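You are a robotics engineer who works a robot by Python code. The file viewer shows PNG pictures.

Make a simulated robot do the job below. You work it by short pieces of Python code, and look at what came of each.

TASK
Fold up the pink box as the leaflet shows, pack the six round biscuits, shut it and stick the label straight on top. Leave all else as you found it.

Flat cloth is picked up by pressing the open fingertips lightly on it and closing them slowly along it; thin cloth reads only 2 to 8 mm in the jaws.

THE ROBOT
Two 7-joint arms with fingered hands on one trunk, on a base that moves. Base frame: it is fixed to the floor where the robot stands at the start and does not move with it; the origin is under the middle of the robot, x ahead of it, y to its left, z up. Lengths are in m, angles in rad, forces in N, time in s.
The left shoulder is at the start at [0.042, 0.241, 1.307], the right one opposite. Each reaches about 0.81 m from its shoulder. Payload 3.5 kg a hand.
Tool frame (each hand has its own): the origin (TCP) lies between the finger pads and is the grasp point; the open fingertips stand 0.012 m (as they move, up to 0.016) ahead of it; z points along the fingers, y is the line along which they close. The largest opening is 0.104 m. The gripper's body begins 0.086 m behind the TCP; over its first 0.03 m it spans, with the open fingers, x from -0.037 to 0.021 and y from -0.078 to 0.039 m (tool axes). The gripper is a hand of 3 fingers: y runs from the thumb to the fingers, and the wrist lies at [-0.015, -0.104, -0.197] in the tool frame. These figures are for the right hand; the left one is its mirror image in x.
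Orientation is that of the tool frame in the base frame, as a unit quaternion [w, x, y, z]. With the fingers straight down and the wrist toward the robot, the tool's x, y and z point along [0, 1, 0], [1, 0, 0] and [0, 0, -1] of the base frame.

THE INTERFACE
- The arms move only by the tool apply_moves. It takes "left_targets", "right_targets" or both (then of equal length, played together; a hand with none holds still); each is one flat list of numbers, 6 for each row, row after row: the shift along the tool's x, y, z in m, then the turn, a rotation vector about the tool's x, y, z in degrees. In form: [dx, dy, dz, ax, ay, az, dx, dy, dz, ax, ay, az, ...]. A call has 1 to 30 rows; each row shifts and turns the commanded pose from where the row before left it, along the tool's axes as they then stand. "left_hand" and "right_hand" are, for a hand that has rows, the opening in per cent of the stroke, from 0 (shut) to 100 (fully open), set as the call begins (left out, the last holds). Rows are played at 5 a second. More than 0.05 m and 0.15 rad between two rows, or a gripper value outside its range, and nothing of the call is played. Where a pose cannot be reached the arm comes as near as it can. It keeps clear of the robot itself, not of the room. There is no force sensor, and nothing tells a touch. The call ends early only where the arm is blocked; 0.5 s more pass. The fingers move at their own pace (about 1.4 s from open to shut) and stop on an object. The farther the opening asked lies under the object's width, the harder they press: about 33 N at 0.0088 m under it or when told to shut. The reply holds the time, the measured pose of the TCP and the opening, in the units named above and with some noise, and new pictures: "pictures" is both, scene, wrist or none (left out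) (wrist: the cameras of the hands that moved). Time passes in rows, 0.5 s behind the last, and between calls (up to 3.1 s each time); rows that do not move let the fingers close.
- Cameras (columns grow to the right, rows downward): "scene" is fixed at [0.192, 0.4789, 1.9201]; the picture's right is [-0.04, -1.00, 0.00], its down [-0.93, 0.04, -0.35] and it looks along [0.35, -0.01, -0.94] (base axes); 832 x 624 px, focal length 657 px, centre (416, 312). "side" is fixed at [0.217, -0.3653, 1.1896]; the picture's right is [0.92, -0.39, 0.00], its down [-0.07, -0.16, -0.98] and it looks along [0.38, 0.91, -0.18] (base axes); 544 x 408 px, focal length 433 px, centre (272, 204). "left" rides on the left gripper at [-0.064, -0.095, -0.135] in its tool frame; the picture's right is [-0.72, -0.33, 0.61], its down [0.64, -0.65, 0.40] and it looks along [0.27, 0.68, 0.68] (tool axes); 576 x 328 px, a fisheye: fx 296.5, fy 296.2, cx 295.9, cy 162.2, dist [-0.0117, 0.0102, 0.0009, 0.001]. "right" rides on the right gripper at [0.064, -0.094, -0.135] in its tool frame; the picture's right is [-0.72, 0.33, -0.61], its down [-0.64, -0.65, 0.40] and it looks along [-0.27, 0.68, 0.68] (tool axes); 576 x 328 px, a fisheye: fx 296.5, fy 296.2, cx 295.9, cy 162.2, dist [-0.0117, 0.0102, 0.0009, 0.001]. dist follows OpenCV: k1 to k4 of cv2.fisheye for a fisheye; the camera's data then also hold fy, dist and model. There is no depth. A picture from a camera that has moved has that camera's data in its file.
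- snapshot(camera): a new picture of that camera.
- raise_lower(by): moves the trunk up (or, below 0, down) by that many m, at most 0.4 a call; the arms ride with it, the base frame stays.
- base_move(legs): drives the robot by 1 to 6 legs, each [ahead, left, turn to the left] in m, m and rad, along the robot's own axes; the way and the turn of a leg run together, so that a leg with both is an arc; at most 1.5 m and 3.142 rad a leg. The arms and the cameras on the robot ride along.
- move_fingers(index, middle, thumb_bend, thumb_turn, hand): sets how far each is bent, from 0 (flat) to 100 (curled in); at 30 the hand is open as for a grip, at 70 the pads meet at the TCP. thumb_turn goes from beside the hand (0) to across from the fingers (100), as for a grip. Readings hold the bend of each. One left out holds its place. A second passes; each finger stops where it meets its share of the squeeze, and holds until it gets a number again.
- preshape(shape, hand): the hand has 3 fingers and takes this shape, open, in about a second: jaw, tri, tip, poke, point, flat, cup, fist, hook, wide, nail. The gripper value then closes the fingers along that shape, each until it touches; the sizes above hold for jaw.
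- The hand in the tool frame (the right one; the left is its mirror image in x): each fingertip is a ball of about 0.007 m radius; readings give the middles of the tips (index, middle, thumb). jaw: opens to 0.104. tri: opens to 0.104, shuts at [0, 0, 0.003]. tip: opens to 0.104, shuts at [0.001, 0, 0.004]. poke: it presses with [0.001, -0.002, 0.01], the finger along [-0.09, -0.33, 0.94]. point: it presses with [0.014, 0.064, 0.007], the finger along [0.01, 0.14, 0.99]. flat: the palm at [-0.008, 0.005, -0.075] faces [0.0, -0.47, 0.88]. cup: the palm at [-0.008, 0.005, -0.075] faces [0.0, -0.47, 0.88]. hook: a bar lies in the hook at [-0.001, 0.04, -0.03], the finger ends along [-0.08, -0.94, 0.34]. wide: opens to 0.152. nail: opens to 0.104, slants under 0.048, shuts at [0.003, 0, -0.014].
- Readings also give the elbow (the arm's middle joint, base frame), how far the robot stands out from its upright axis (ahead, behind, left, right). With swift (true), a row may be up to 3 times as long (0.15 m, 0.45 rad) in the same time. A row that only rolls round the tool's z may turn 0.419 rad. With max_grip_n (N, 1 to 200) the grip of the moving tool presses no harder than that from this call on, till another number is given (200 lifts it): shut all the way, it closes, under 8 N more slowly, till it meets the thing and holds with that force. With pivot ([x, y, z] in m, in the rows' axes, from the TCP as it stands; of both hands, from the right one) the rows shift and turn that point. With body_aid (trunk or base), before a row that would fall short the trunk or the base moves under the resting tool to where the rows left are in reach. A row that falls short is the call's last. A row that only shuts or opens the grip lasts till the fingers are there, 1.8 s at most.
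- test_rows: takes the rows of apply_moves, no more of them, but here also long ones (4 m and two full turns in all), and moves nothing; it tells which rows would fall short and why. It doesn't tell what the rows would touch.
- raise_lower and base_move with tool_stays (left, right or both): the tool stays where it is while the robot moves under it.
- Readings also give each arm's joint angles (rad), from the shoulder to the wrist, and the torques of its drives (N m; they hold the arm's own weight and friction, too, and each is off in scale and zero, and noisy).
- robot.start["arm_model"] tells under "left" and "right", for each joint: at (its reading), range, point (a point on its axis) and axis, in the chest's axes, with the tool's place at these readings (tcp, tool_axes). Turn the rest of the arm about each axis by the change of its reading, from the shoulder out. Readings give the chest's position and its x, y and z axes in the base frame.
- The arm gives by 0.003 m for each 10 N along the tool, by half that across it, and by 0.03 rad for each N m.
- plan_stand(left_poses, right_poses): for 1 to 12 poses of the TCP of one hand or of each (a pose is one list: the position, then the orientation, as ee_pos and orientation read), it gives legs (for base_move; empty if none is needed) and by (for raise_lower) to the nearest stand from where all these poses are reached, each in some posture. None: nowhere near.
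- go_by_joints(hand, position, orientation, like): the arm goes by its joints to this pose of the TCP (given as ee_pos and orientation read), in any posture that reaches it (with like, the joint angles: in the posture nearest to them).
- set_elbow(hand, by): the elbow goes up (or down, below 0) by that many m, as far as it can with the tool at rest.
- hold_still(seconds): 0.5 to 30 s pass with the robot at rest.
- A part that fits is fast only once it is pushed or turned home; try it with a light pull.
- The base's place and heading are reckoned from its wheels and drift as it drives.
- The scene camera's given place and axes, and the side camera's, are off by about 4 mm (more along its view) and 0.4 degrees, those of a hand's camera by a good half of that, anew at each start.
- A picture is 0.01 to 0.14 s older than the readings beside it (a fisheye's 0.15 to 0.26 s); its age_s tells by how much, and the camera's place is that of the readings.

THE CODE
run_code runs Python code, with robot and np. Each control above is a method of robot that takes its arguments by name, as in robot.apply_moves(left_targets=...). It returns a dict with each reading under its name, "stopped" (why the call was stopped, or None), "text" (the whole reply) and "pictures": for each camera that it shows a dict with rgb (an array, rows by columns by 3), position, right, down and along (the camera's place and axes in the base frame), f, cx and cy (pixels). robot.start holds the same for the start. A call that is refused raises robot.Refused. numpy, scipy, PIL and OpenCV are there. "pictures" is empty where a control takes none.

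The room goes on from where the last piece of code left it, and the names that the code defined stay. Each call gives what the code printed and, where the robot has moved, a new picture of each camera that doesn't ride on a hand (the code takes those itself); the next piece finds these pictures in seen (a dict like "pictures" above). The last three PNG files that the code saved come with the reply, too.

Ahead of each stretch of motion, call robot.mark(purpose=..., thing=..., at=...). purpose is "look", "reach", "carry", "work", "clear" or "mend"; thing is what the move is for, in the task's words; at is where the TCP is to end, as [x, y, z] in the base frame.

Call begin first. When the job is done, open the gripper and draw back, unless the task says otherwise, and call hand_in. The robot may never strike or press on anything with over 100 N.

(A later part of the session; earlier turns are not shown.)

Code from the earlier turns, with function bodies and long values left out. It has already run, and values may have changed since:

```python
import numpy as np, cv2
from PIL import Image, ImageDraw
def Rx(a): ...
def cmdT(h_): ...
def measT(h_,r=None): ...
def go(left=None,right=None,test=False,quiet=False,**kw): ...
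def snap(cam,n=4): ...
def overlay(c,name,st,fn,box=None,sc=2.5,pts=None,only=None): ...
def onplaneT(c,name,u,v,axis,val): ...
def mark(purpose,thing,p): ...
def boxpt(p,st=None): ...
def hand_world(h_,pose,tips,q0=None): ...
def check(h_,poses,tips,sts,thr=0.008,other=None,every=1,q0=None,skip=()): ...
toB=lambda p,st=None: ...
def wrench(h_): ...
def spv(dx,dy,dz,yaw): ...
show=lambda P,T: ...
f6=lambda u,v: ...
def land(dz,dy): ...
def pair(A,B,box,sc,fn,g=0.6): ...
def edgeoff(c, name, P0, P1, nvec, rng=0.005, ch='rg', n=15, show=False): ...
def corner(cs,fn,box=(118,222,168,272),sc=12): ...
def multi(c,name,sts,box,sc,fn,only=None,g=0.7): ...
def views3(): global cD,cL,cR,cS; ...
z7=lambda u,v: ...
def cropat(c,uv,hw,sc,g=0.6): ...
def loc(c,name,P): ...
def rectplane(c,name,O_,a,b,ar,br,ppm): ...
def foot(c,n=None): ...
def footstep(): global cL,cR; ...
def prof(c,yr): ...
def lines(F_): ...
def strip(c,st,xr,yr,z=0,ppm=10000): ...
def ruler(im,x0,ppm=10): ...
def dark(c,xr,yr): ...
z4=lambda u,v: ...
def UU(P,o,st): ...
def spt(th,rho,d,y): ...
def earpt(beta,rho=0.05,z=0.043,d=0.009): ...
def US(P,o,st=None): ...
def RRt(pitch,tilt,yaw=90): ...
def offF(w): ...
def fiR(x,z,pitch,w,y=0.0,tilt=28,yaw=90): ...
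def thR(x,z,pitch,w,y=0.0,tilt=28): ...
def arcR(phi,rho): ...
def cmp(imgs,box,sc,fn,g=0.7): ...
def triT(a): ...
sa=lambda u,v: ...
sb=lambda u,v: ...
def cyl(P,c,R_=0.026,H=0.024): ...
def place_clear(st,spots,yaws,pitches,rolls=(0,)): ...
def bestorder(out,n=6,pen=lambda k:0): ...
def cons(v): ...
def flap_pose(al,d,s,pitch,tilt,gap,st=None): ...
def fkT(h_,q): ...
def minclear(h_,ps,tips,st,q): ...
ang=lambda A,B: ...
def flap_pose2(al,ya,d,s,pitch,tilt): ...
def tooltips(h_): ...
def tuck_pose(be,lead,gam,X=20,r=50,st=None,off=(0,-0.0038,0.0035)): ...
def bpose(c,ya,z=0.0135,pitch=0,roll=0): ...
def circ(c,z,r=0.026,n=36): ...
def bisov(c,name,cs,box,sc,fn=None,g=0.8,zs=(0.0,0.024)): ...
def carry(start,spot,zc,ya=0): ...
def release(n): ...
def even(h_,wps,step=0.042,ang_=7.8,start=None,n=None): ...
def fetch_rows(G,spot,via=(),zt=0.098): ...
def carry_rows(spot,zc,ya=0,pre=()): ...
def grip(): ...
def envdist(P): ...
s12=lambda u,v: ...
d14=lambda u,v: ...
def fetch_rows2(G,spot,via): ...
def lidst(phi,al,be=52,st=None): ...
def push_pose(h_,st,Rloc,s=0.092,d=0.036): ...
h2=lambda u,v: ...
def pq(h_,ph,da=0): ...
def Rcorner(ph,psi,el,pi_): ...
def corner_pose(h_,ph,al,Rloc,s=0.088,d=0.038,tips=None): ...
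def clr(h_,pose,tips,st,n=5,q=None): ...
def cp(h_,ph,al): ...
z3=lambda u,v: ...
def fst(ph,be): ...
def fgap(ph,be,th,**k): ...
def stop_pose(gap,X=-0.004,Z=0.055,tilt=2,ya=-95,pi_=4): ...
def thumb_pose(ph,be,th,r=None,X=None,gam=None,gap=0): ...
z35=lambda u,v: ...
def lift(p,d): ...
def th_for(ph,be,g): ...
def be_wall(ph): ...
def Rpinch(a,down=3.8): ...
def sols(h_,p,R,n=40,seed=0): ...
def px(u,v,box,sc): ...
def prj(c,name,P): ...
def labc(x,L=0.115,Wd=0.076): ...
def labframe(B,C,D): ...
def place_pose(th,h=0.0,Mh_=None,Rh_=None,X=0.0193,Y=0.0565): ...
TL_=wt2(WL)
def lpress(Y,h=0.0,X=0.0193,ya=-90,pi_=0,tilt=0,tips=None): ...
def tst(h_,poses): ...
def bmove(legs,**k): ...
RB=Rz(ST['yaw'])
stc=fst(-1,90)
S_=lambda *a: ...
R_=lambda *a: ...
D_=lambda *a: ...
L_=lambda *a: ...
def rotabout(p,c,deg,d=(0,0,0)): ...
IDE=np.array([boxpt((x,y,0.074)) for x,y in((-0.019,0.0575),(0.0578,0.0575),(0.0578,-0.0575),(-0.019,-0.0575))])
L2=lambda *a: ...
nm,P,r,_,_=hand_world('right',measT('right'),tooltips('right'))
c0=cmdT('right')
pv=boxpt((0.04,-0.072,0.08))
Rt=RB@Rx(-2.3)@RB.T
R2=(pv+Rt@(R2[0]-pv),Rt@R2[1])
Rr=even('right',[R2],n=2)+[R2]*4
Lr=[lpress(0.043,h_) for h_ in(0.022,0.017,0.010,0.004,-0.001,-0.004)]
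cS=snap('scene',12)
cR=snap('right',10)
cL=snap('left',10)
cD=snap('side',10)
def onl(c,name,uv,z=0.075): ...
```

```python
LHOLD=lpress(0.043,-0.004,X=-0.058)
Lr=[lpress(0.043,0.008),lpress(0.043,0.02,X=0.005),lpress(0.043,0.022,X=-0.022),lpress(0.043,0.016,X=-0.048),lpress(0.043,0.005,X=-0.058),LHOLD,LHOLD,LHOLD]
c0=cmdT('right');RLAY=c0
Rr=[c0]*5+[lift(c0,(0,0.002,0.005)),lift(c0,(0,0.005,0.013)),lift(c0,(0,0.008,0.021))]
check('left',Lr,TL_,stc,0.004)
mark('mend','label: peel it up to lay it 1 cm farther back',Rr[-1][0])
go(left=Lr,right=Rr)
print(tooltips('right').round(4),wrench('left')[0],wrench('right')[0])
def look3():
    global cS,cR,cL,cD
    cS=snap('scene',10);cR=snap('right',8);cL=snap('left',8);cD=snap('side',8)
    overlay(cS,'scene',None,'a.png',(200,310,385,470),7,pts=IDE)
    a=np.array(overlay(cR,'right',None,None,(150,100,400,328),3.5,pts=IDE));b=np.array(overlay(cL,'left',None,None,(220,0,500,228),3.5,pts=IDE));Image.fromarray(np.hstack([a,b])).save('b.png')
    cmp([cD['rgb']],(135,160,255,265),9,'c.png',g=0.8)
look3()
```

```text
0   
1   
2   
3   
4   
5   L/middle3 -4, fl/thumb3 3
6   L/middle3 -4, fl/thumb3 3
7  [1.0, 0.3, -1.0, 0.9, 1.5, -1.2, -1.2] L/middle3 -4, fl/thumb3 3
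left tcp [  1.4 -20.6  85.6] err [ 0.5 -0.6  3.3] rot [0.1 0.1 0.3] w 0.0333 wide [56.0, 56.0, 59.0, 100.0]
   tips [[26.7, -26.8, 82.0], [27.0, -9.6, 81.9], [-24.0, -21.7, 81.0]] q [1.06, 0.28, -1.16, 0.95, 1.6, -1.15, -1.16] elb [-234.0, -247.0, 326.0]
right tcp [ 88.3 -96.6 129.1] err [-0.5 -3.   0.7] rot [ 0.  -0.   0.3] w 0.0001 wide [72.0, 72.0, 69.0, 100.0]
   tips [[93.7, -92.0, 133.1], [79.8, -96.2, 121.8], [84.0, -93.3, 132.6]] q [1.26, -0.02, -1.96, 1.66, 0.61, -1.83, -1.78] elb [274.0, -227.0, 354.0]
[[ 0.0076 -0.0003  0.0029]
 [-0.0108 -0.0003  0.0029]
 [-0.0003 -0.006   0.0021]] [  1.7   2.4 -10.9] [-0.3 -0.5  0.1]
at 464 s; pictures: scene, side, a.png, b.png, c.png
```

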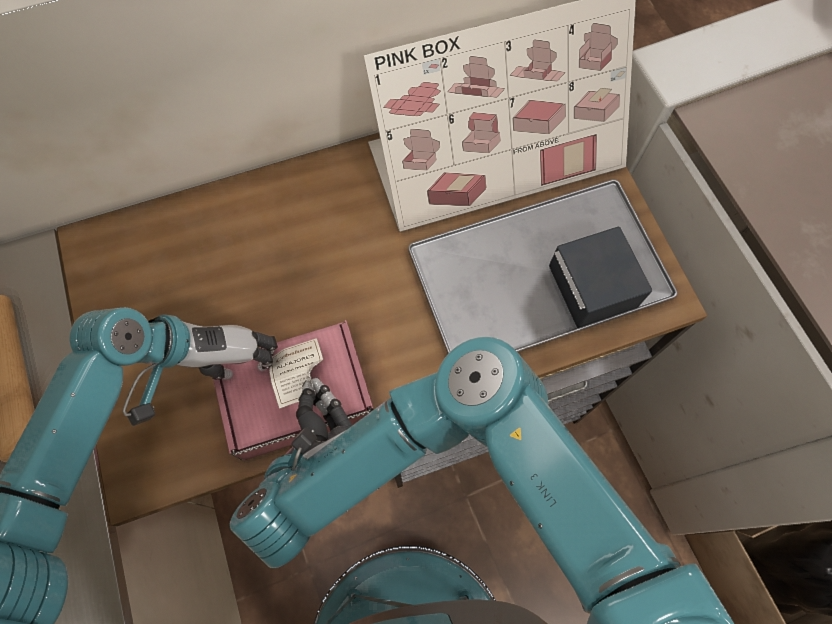

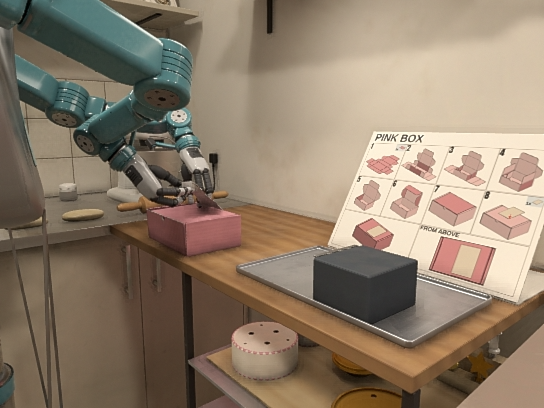

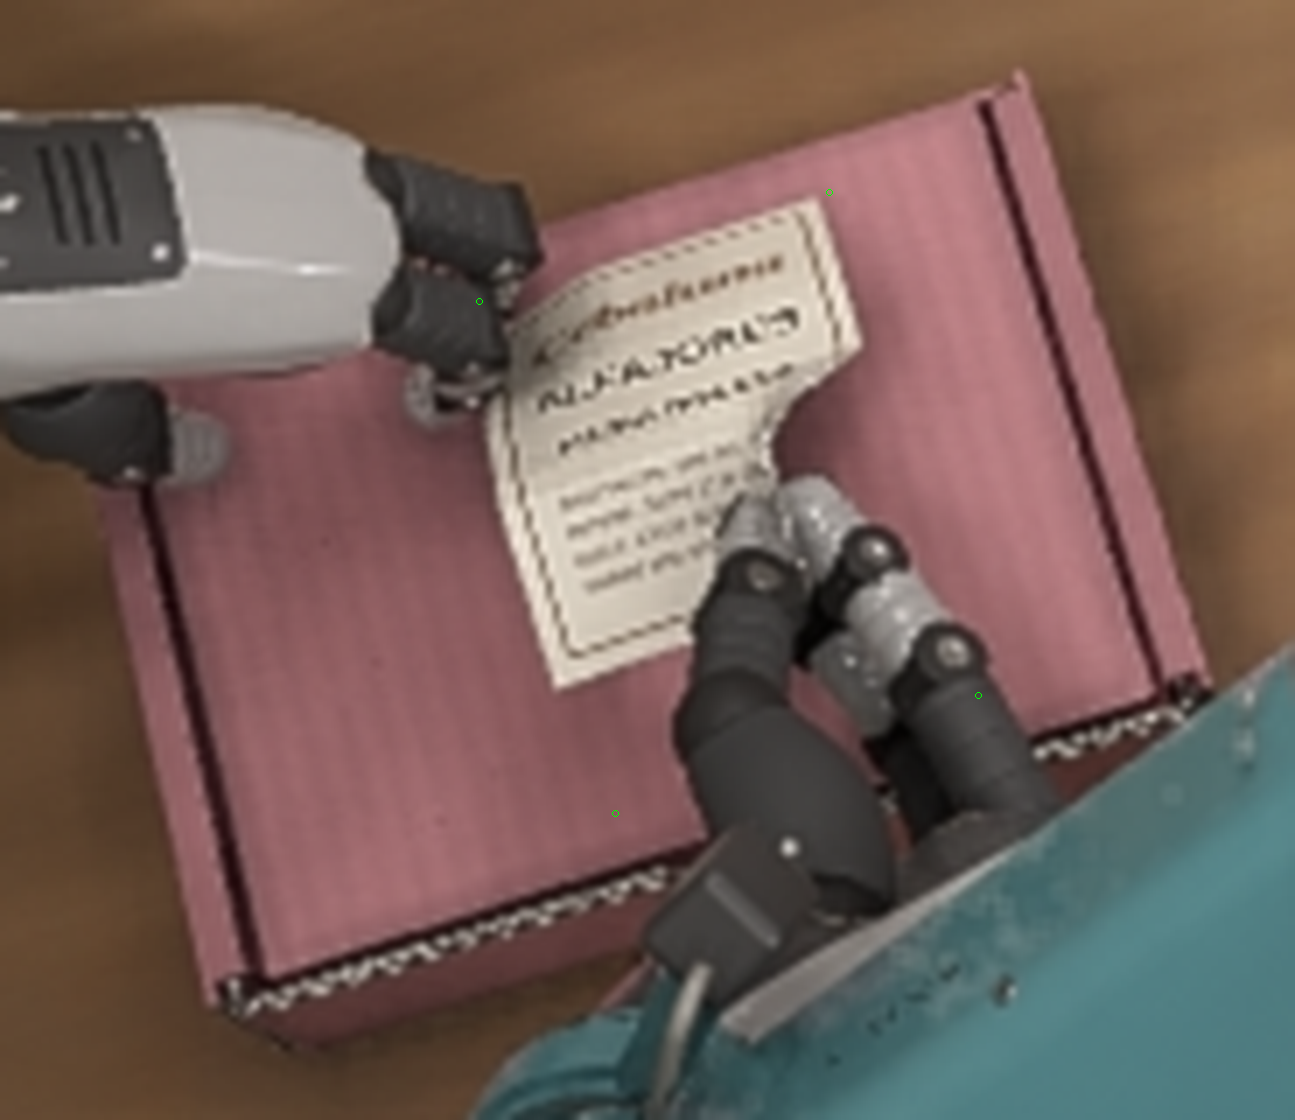

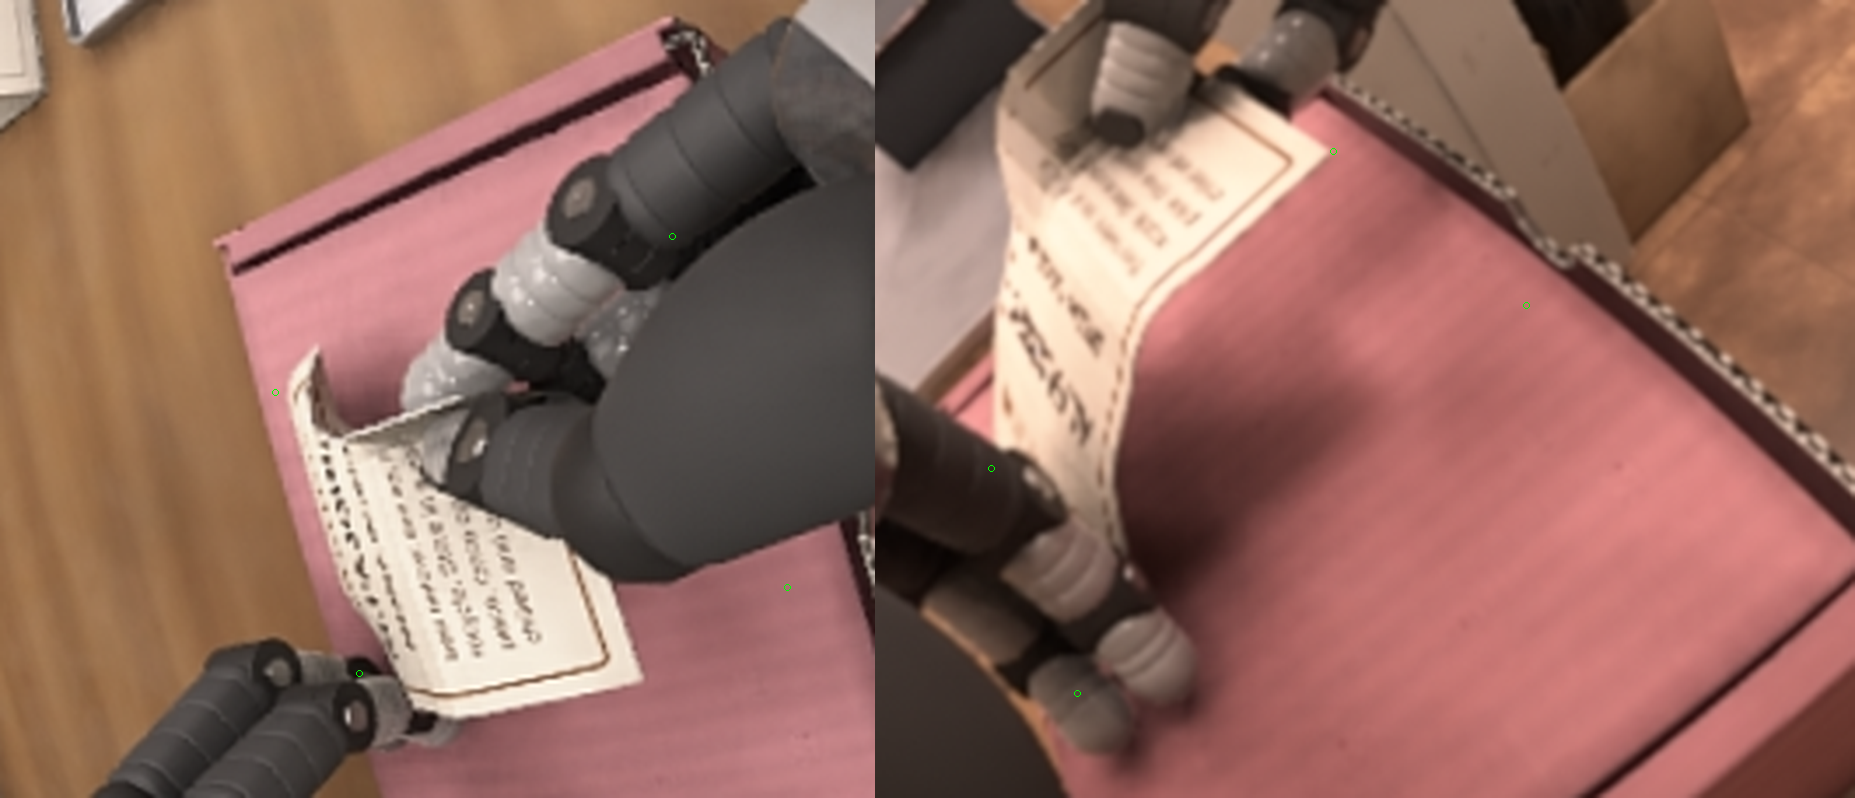

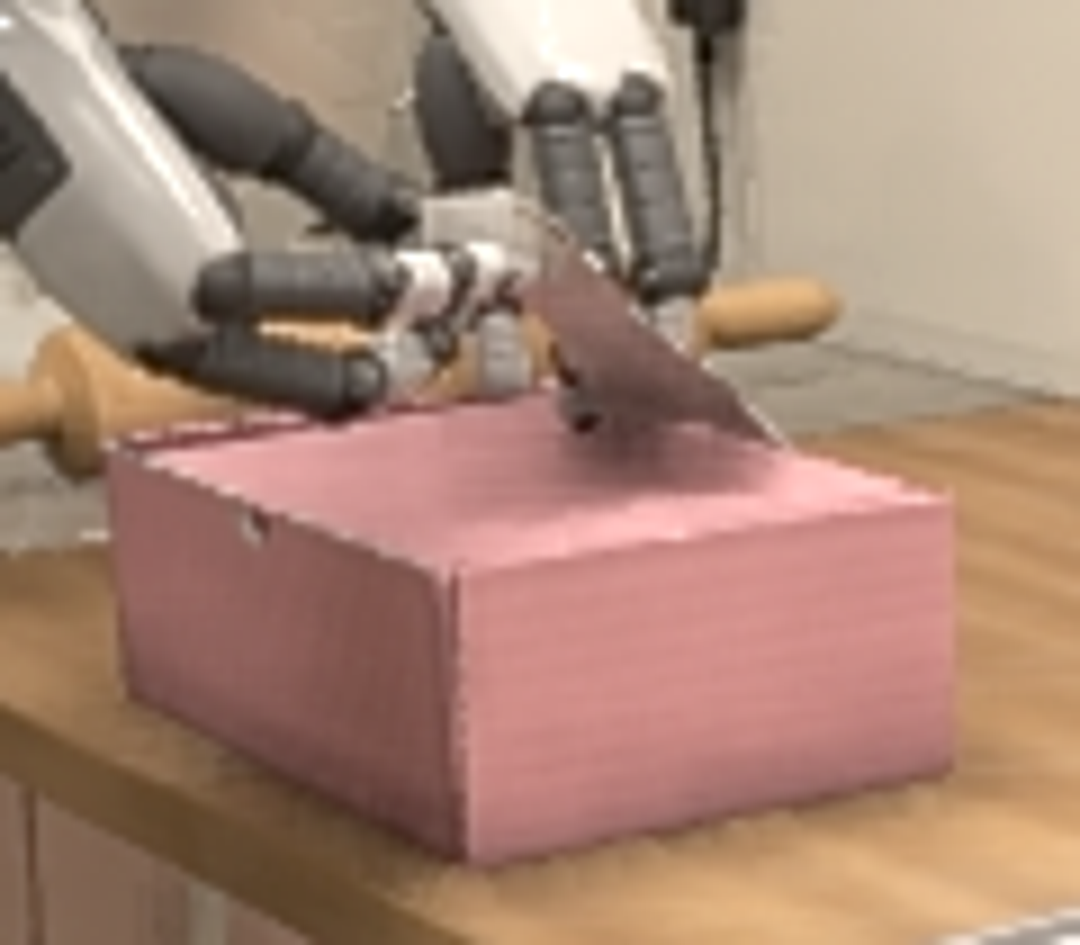

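```python
c0=cmdT('right')
Rr=[lift(c0,(0.001,0.003,0.006)),lift(c0,(0.002,0.007,0.013)),lift(c0,(0.002,0.009,0.017))]
mark('mend','label: peel it up to lay it 1 cm farther back',Rr[-1][0])
go(right=Rr)
print(tooltips('right').round(4),wrench('left')[0],wrench('right')[0])
look3()
```

```text
right tcp [ 92.3 -86.  146.3] err [ 1.5 -1.4  0.9] rot [-0.1  0.1  0.4] w 0.0001 wide [71.0, 72.0, 69.0, 100.0]
   tips [[98.9, -81.1, 151.3], [83.8, -85.6, 139.0], [89.0, -81.9, 150.9]] q [1.3, 0.0, -1.94, 1.68, 0.63, -1.84, -1.81] elb [282.0, -225.0, 371.0]
[[ 0.0092 -0.0004  0.0028]
 [-0.0108 -0.0003  0.0029]
 [ 0.0013 -0.0063  0.0025]] [  0.3   1.9 -10. ] [-0.1  1.1 -0.4]
at 465 s; pictures: scene, side, a.png, b.png, c.png
```

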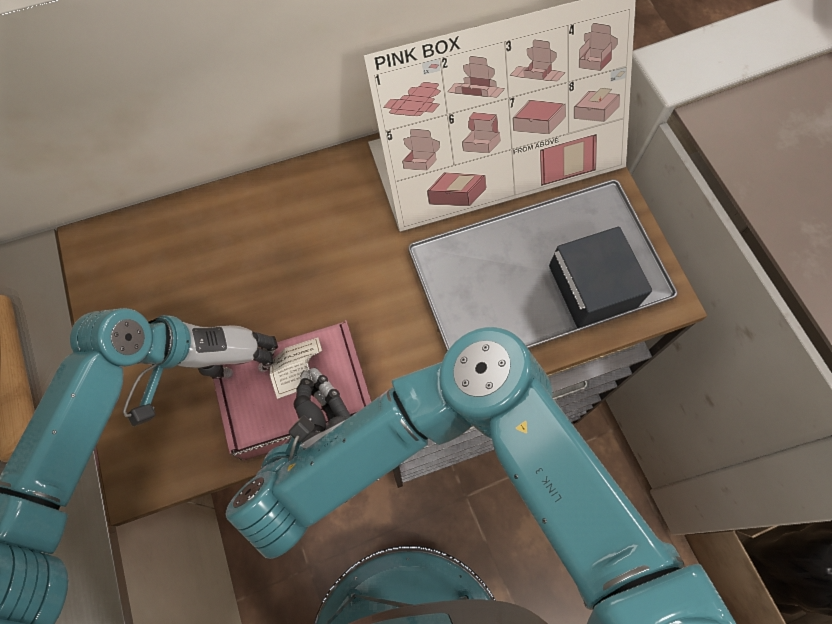

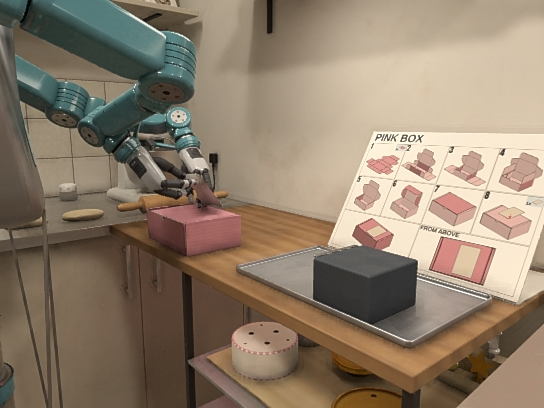

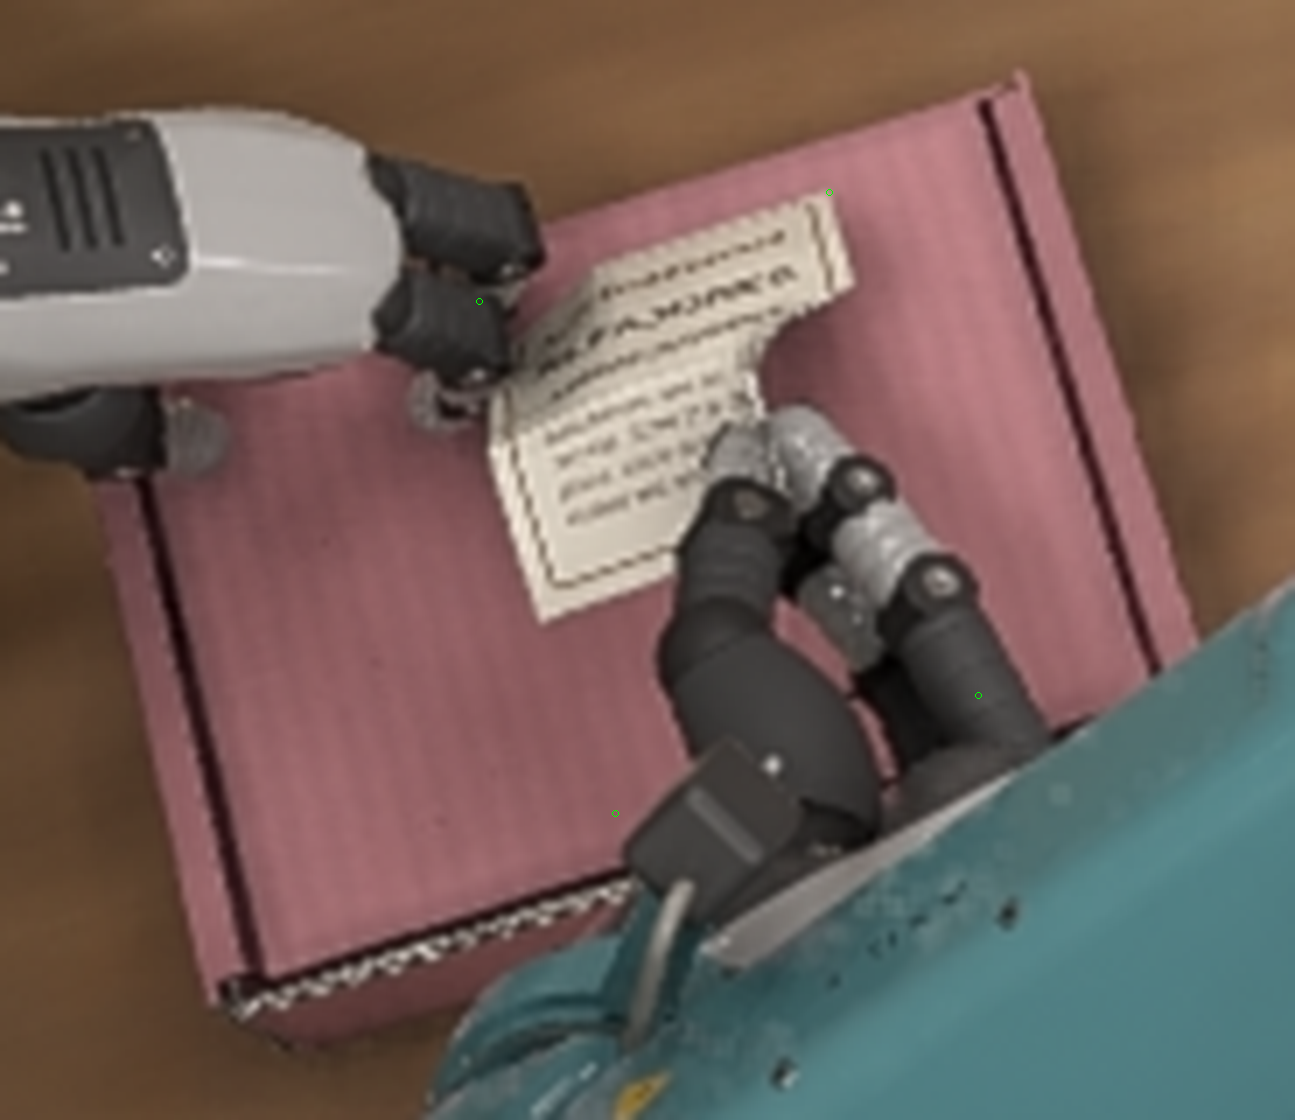

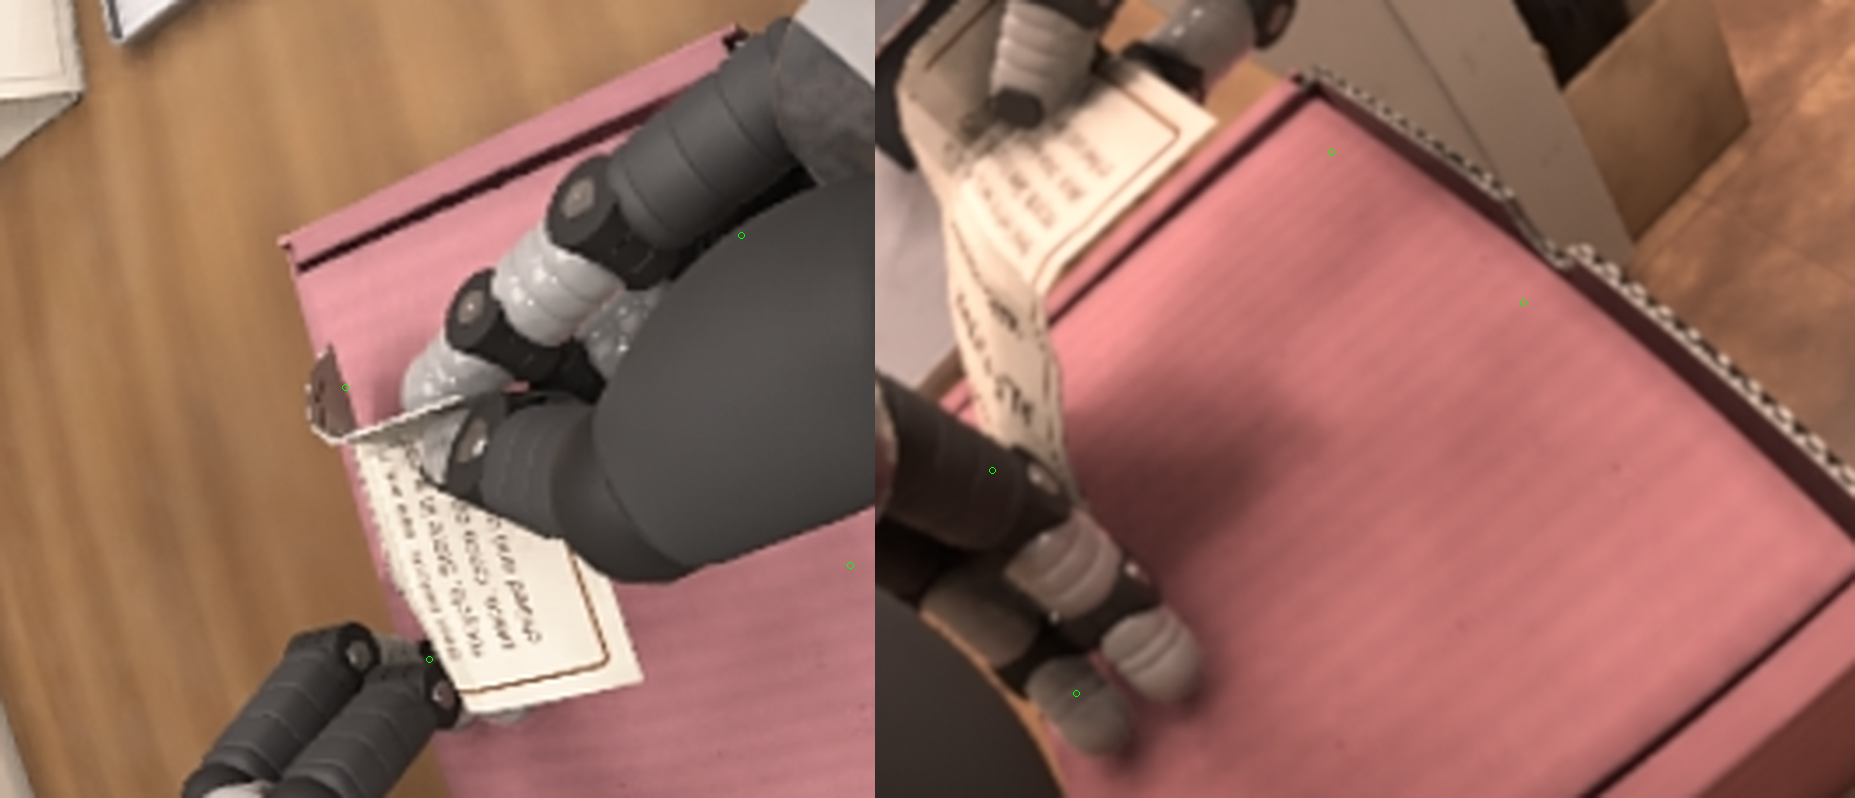

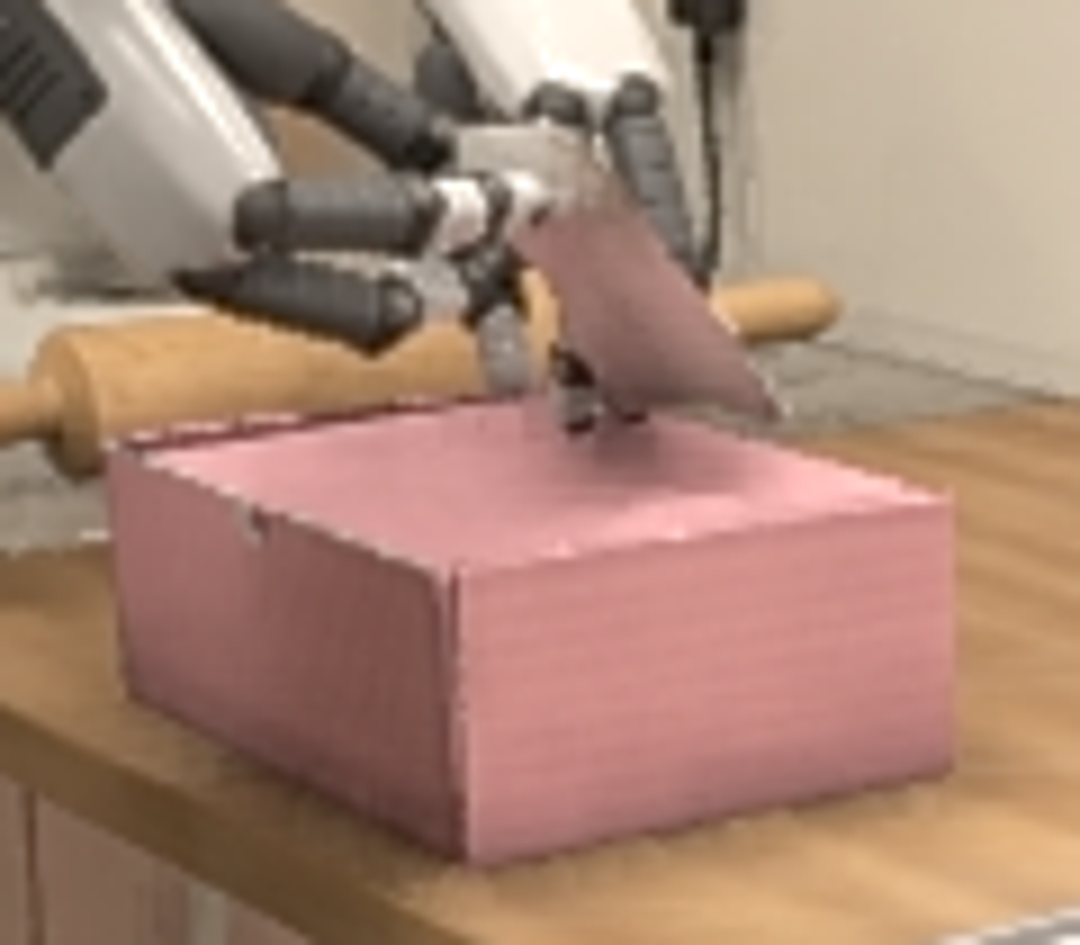

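```python
LW_=lpress(0.043,0.028,X=-0.085)
mark('mend','label: take the left hand out of its way',LW_[0])
go(left=[lpress(0.043,0.004,X=-0.060),lpress(0.043,0.015,X=-0.073),LW_])
look3()
```

```text
left tcp [-25.3 -20.7 114.6] err [ 0.8 -1.1  0.3] rot [0.1 0.1 0.2] w 0.0366 wide [57.0, 56.0, 56.0, 100.0]
   tips [[0.0, -27.0, 111.0], [-0.0, -11.7, 110.6], [-52.0, -19.3, 111.6]] q [1.08, 0.38, -1.13, 1.06, 1.61, -1.2, -1.12] elb [-261.0, -251.0, 337.0]
at 466 s; pictures: scene, side, a.png, b.png, c.png
```

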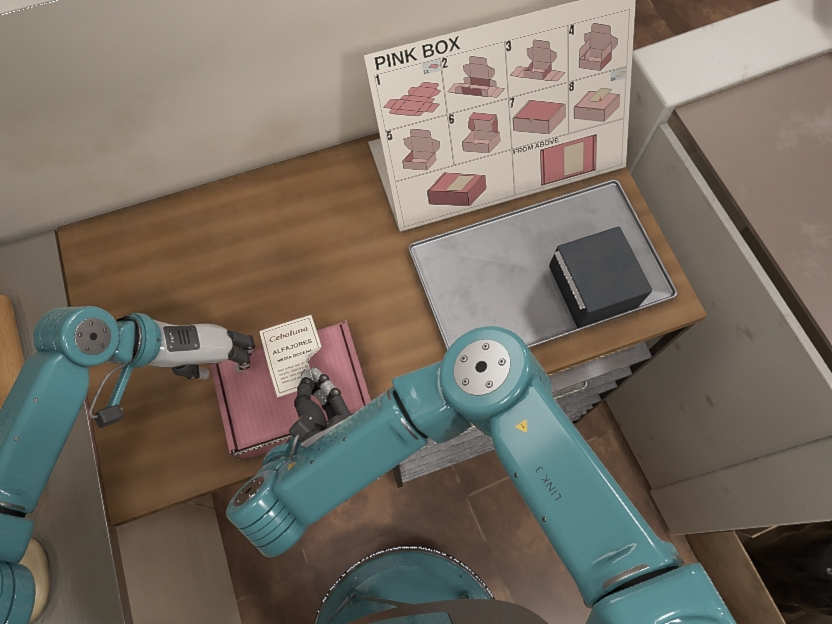

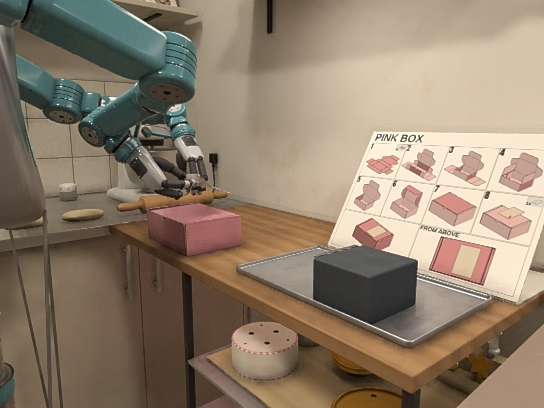

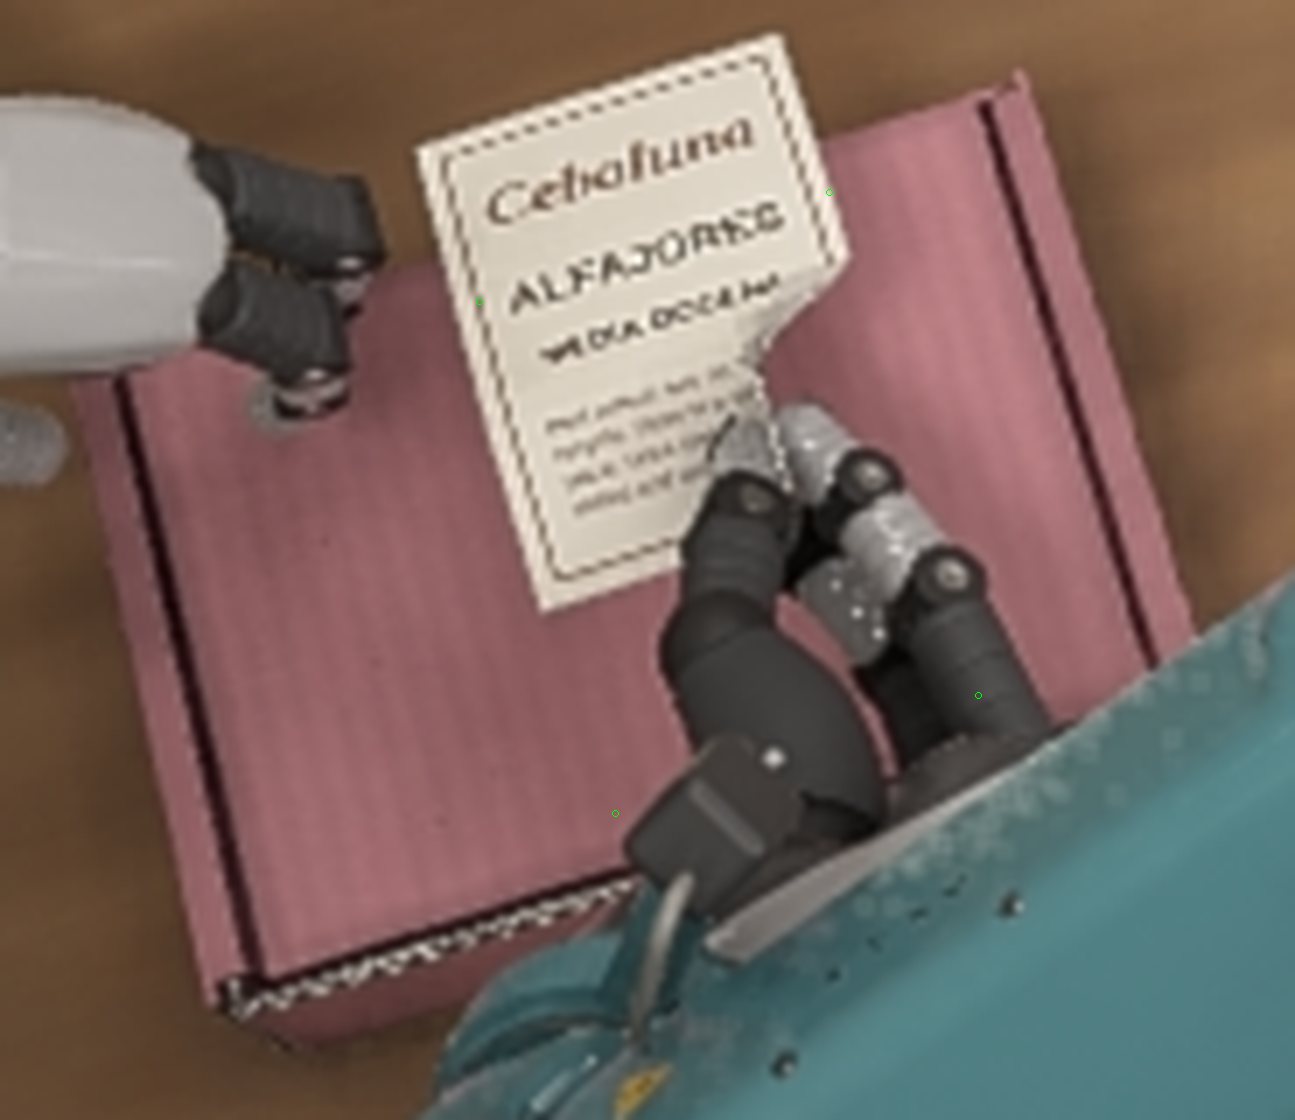

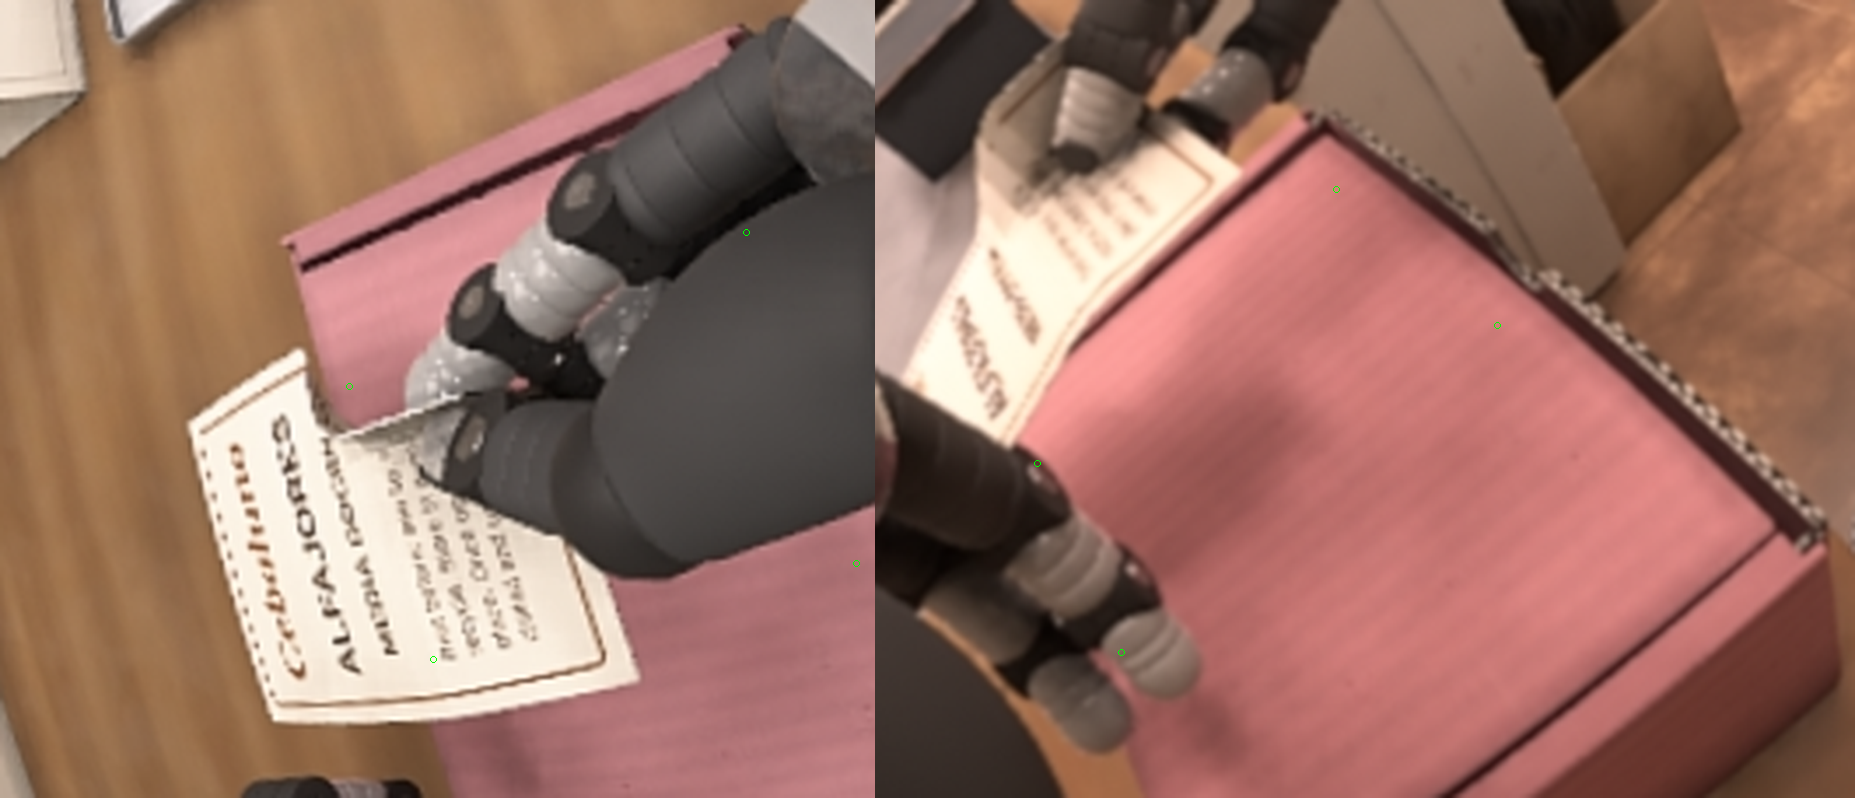

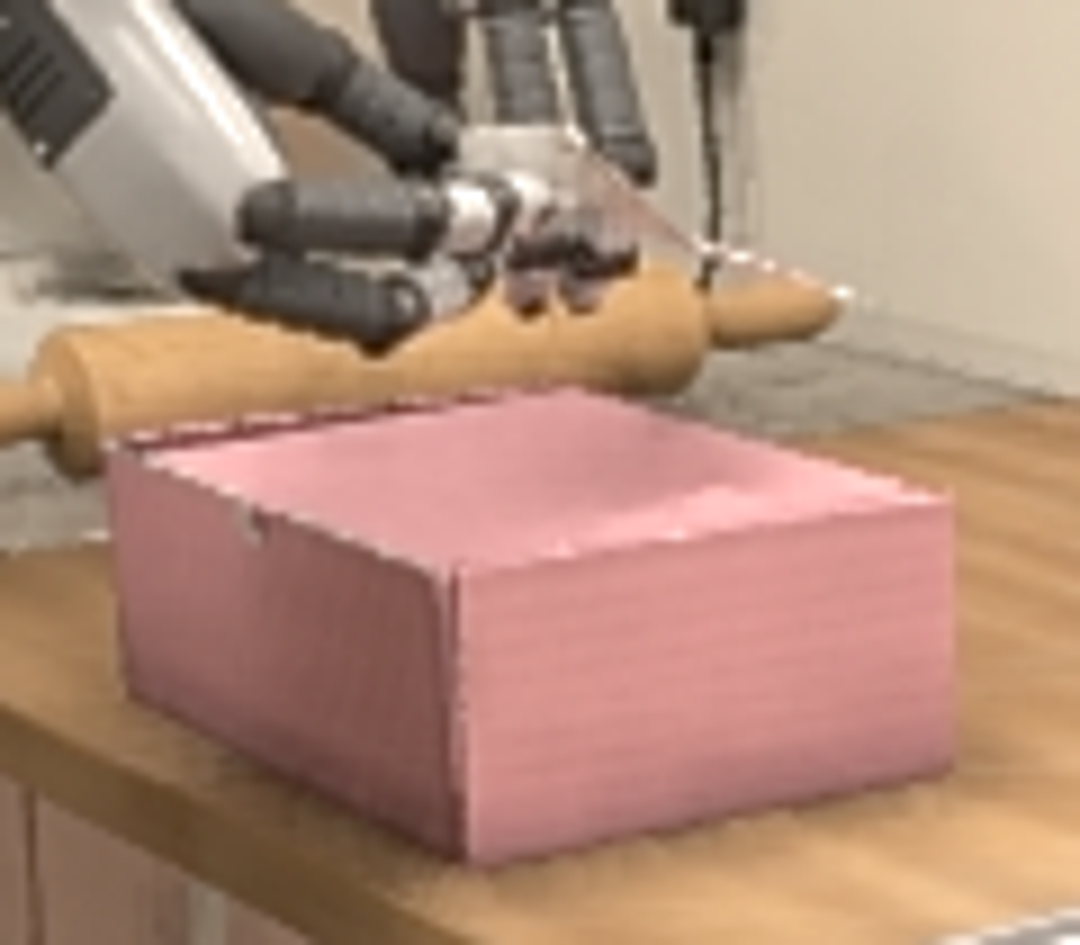

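```python
Rr=[lift(RLAY,np.array(d)/1000) for d in((1,10,29),(0,7,17),(-0.3,7,8),(-0.5,7,3),(-0.5,7,0.5))]
mark('carry','label: lay its far edge on the lid',Rr[-1][0])
go(right=Rr)
print(tooltips('right').round(4))
look3()
```

```text
right tcp [ 88.6 -96.5 107.9] err [ 0.3 -2.   0. ] rot [-0.1  0.1  0.4] w 0.0001 wide [71.0, 72.0, 69.0, 100.0]
   tips [[94.0, -92.6, 111.9], [80.7, -97.1, 100.9], [85.4, -92.5, 112.5]] q [1.22, -0.03, -1.99, 1.61, 0.58, -1.8, -1.78] elb [269.0, -230.0, 350.0]
[[ 0.0074 -0.0002  0.0023]
 [-0.0104 -0.      0.002 ]
 [ 0.0013 -0.0063  0.0025]]
at 469 s; pictures: scene, side, a.png, b.png, c.png
```

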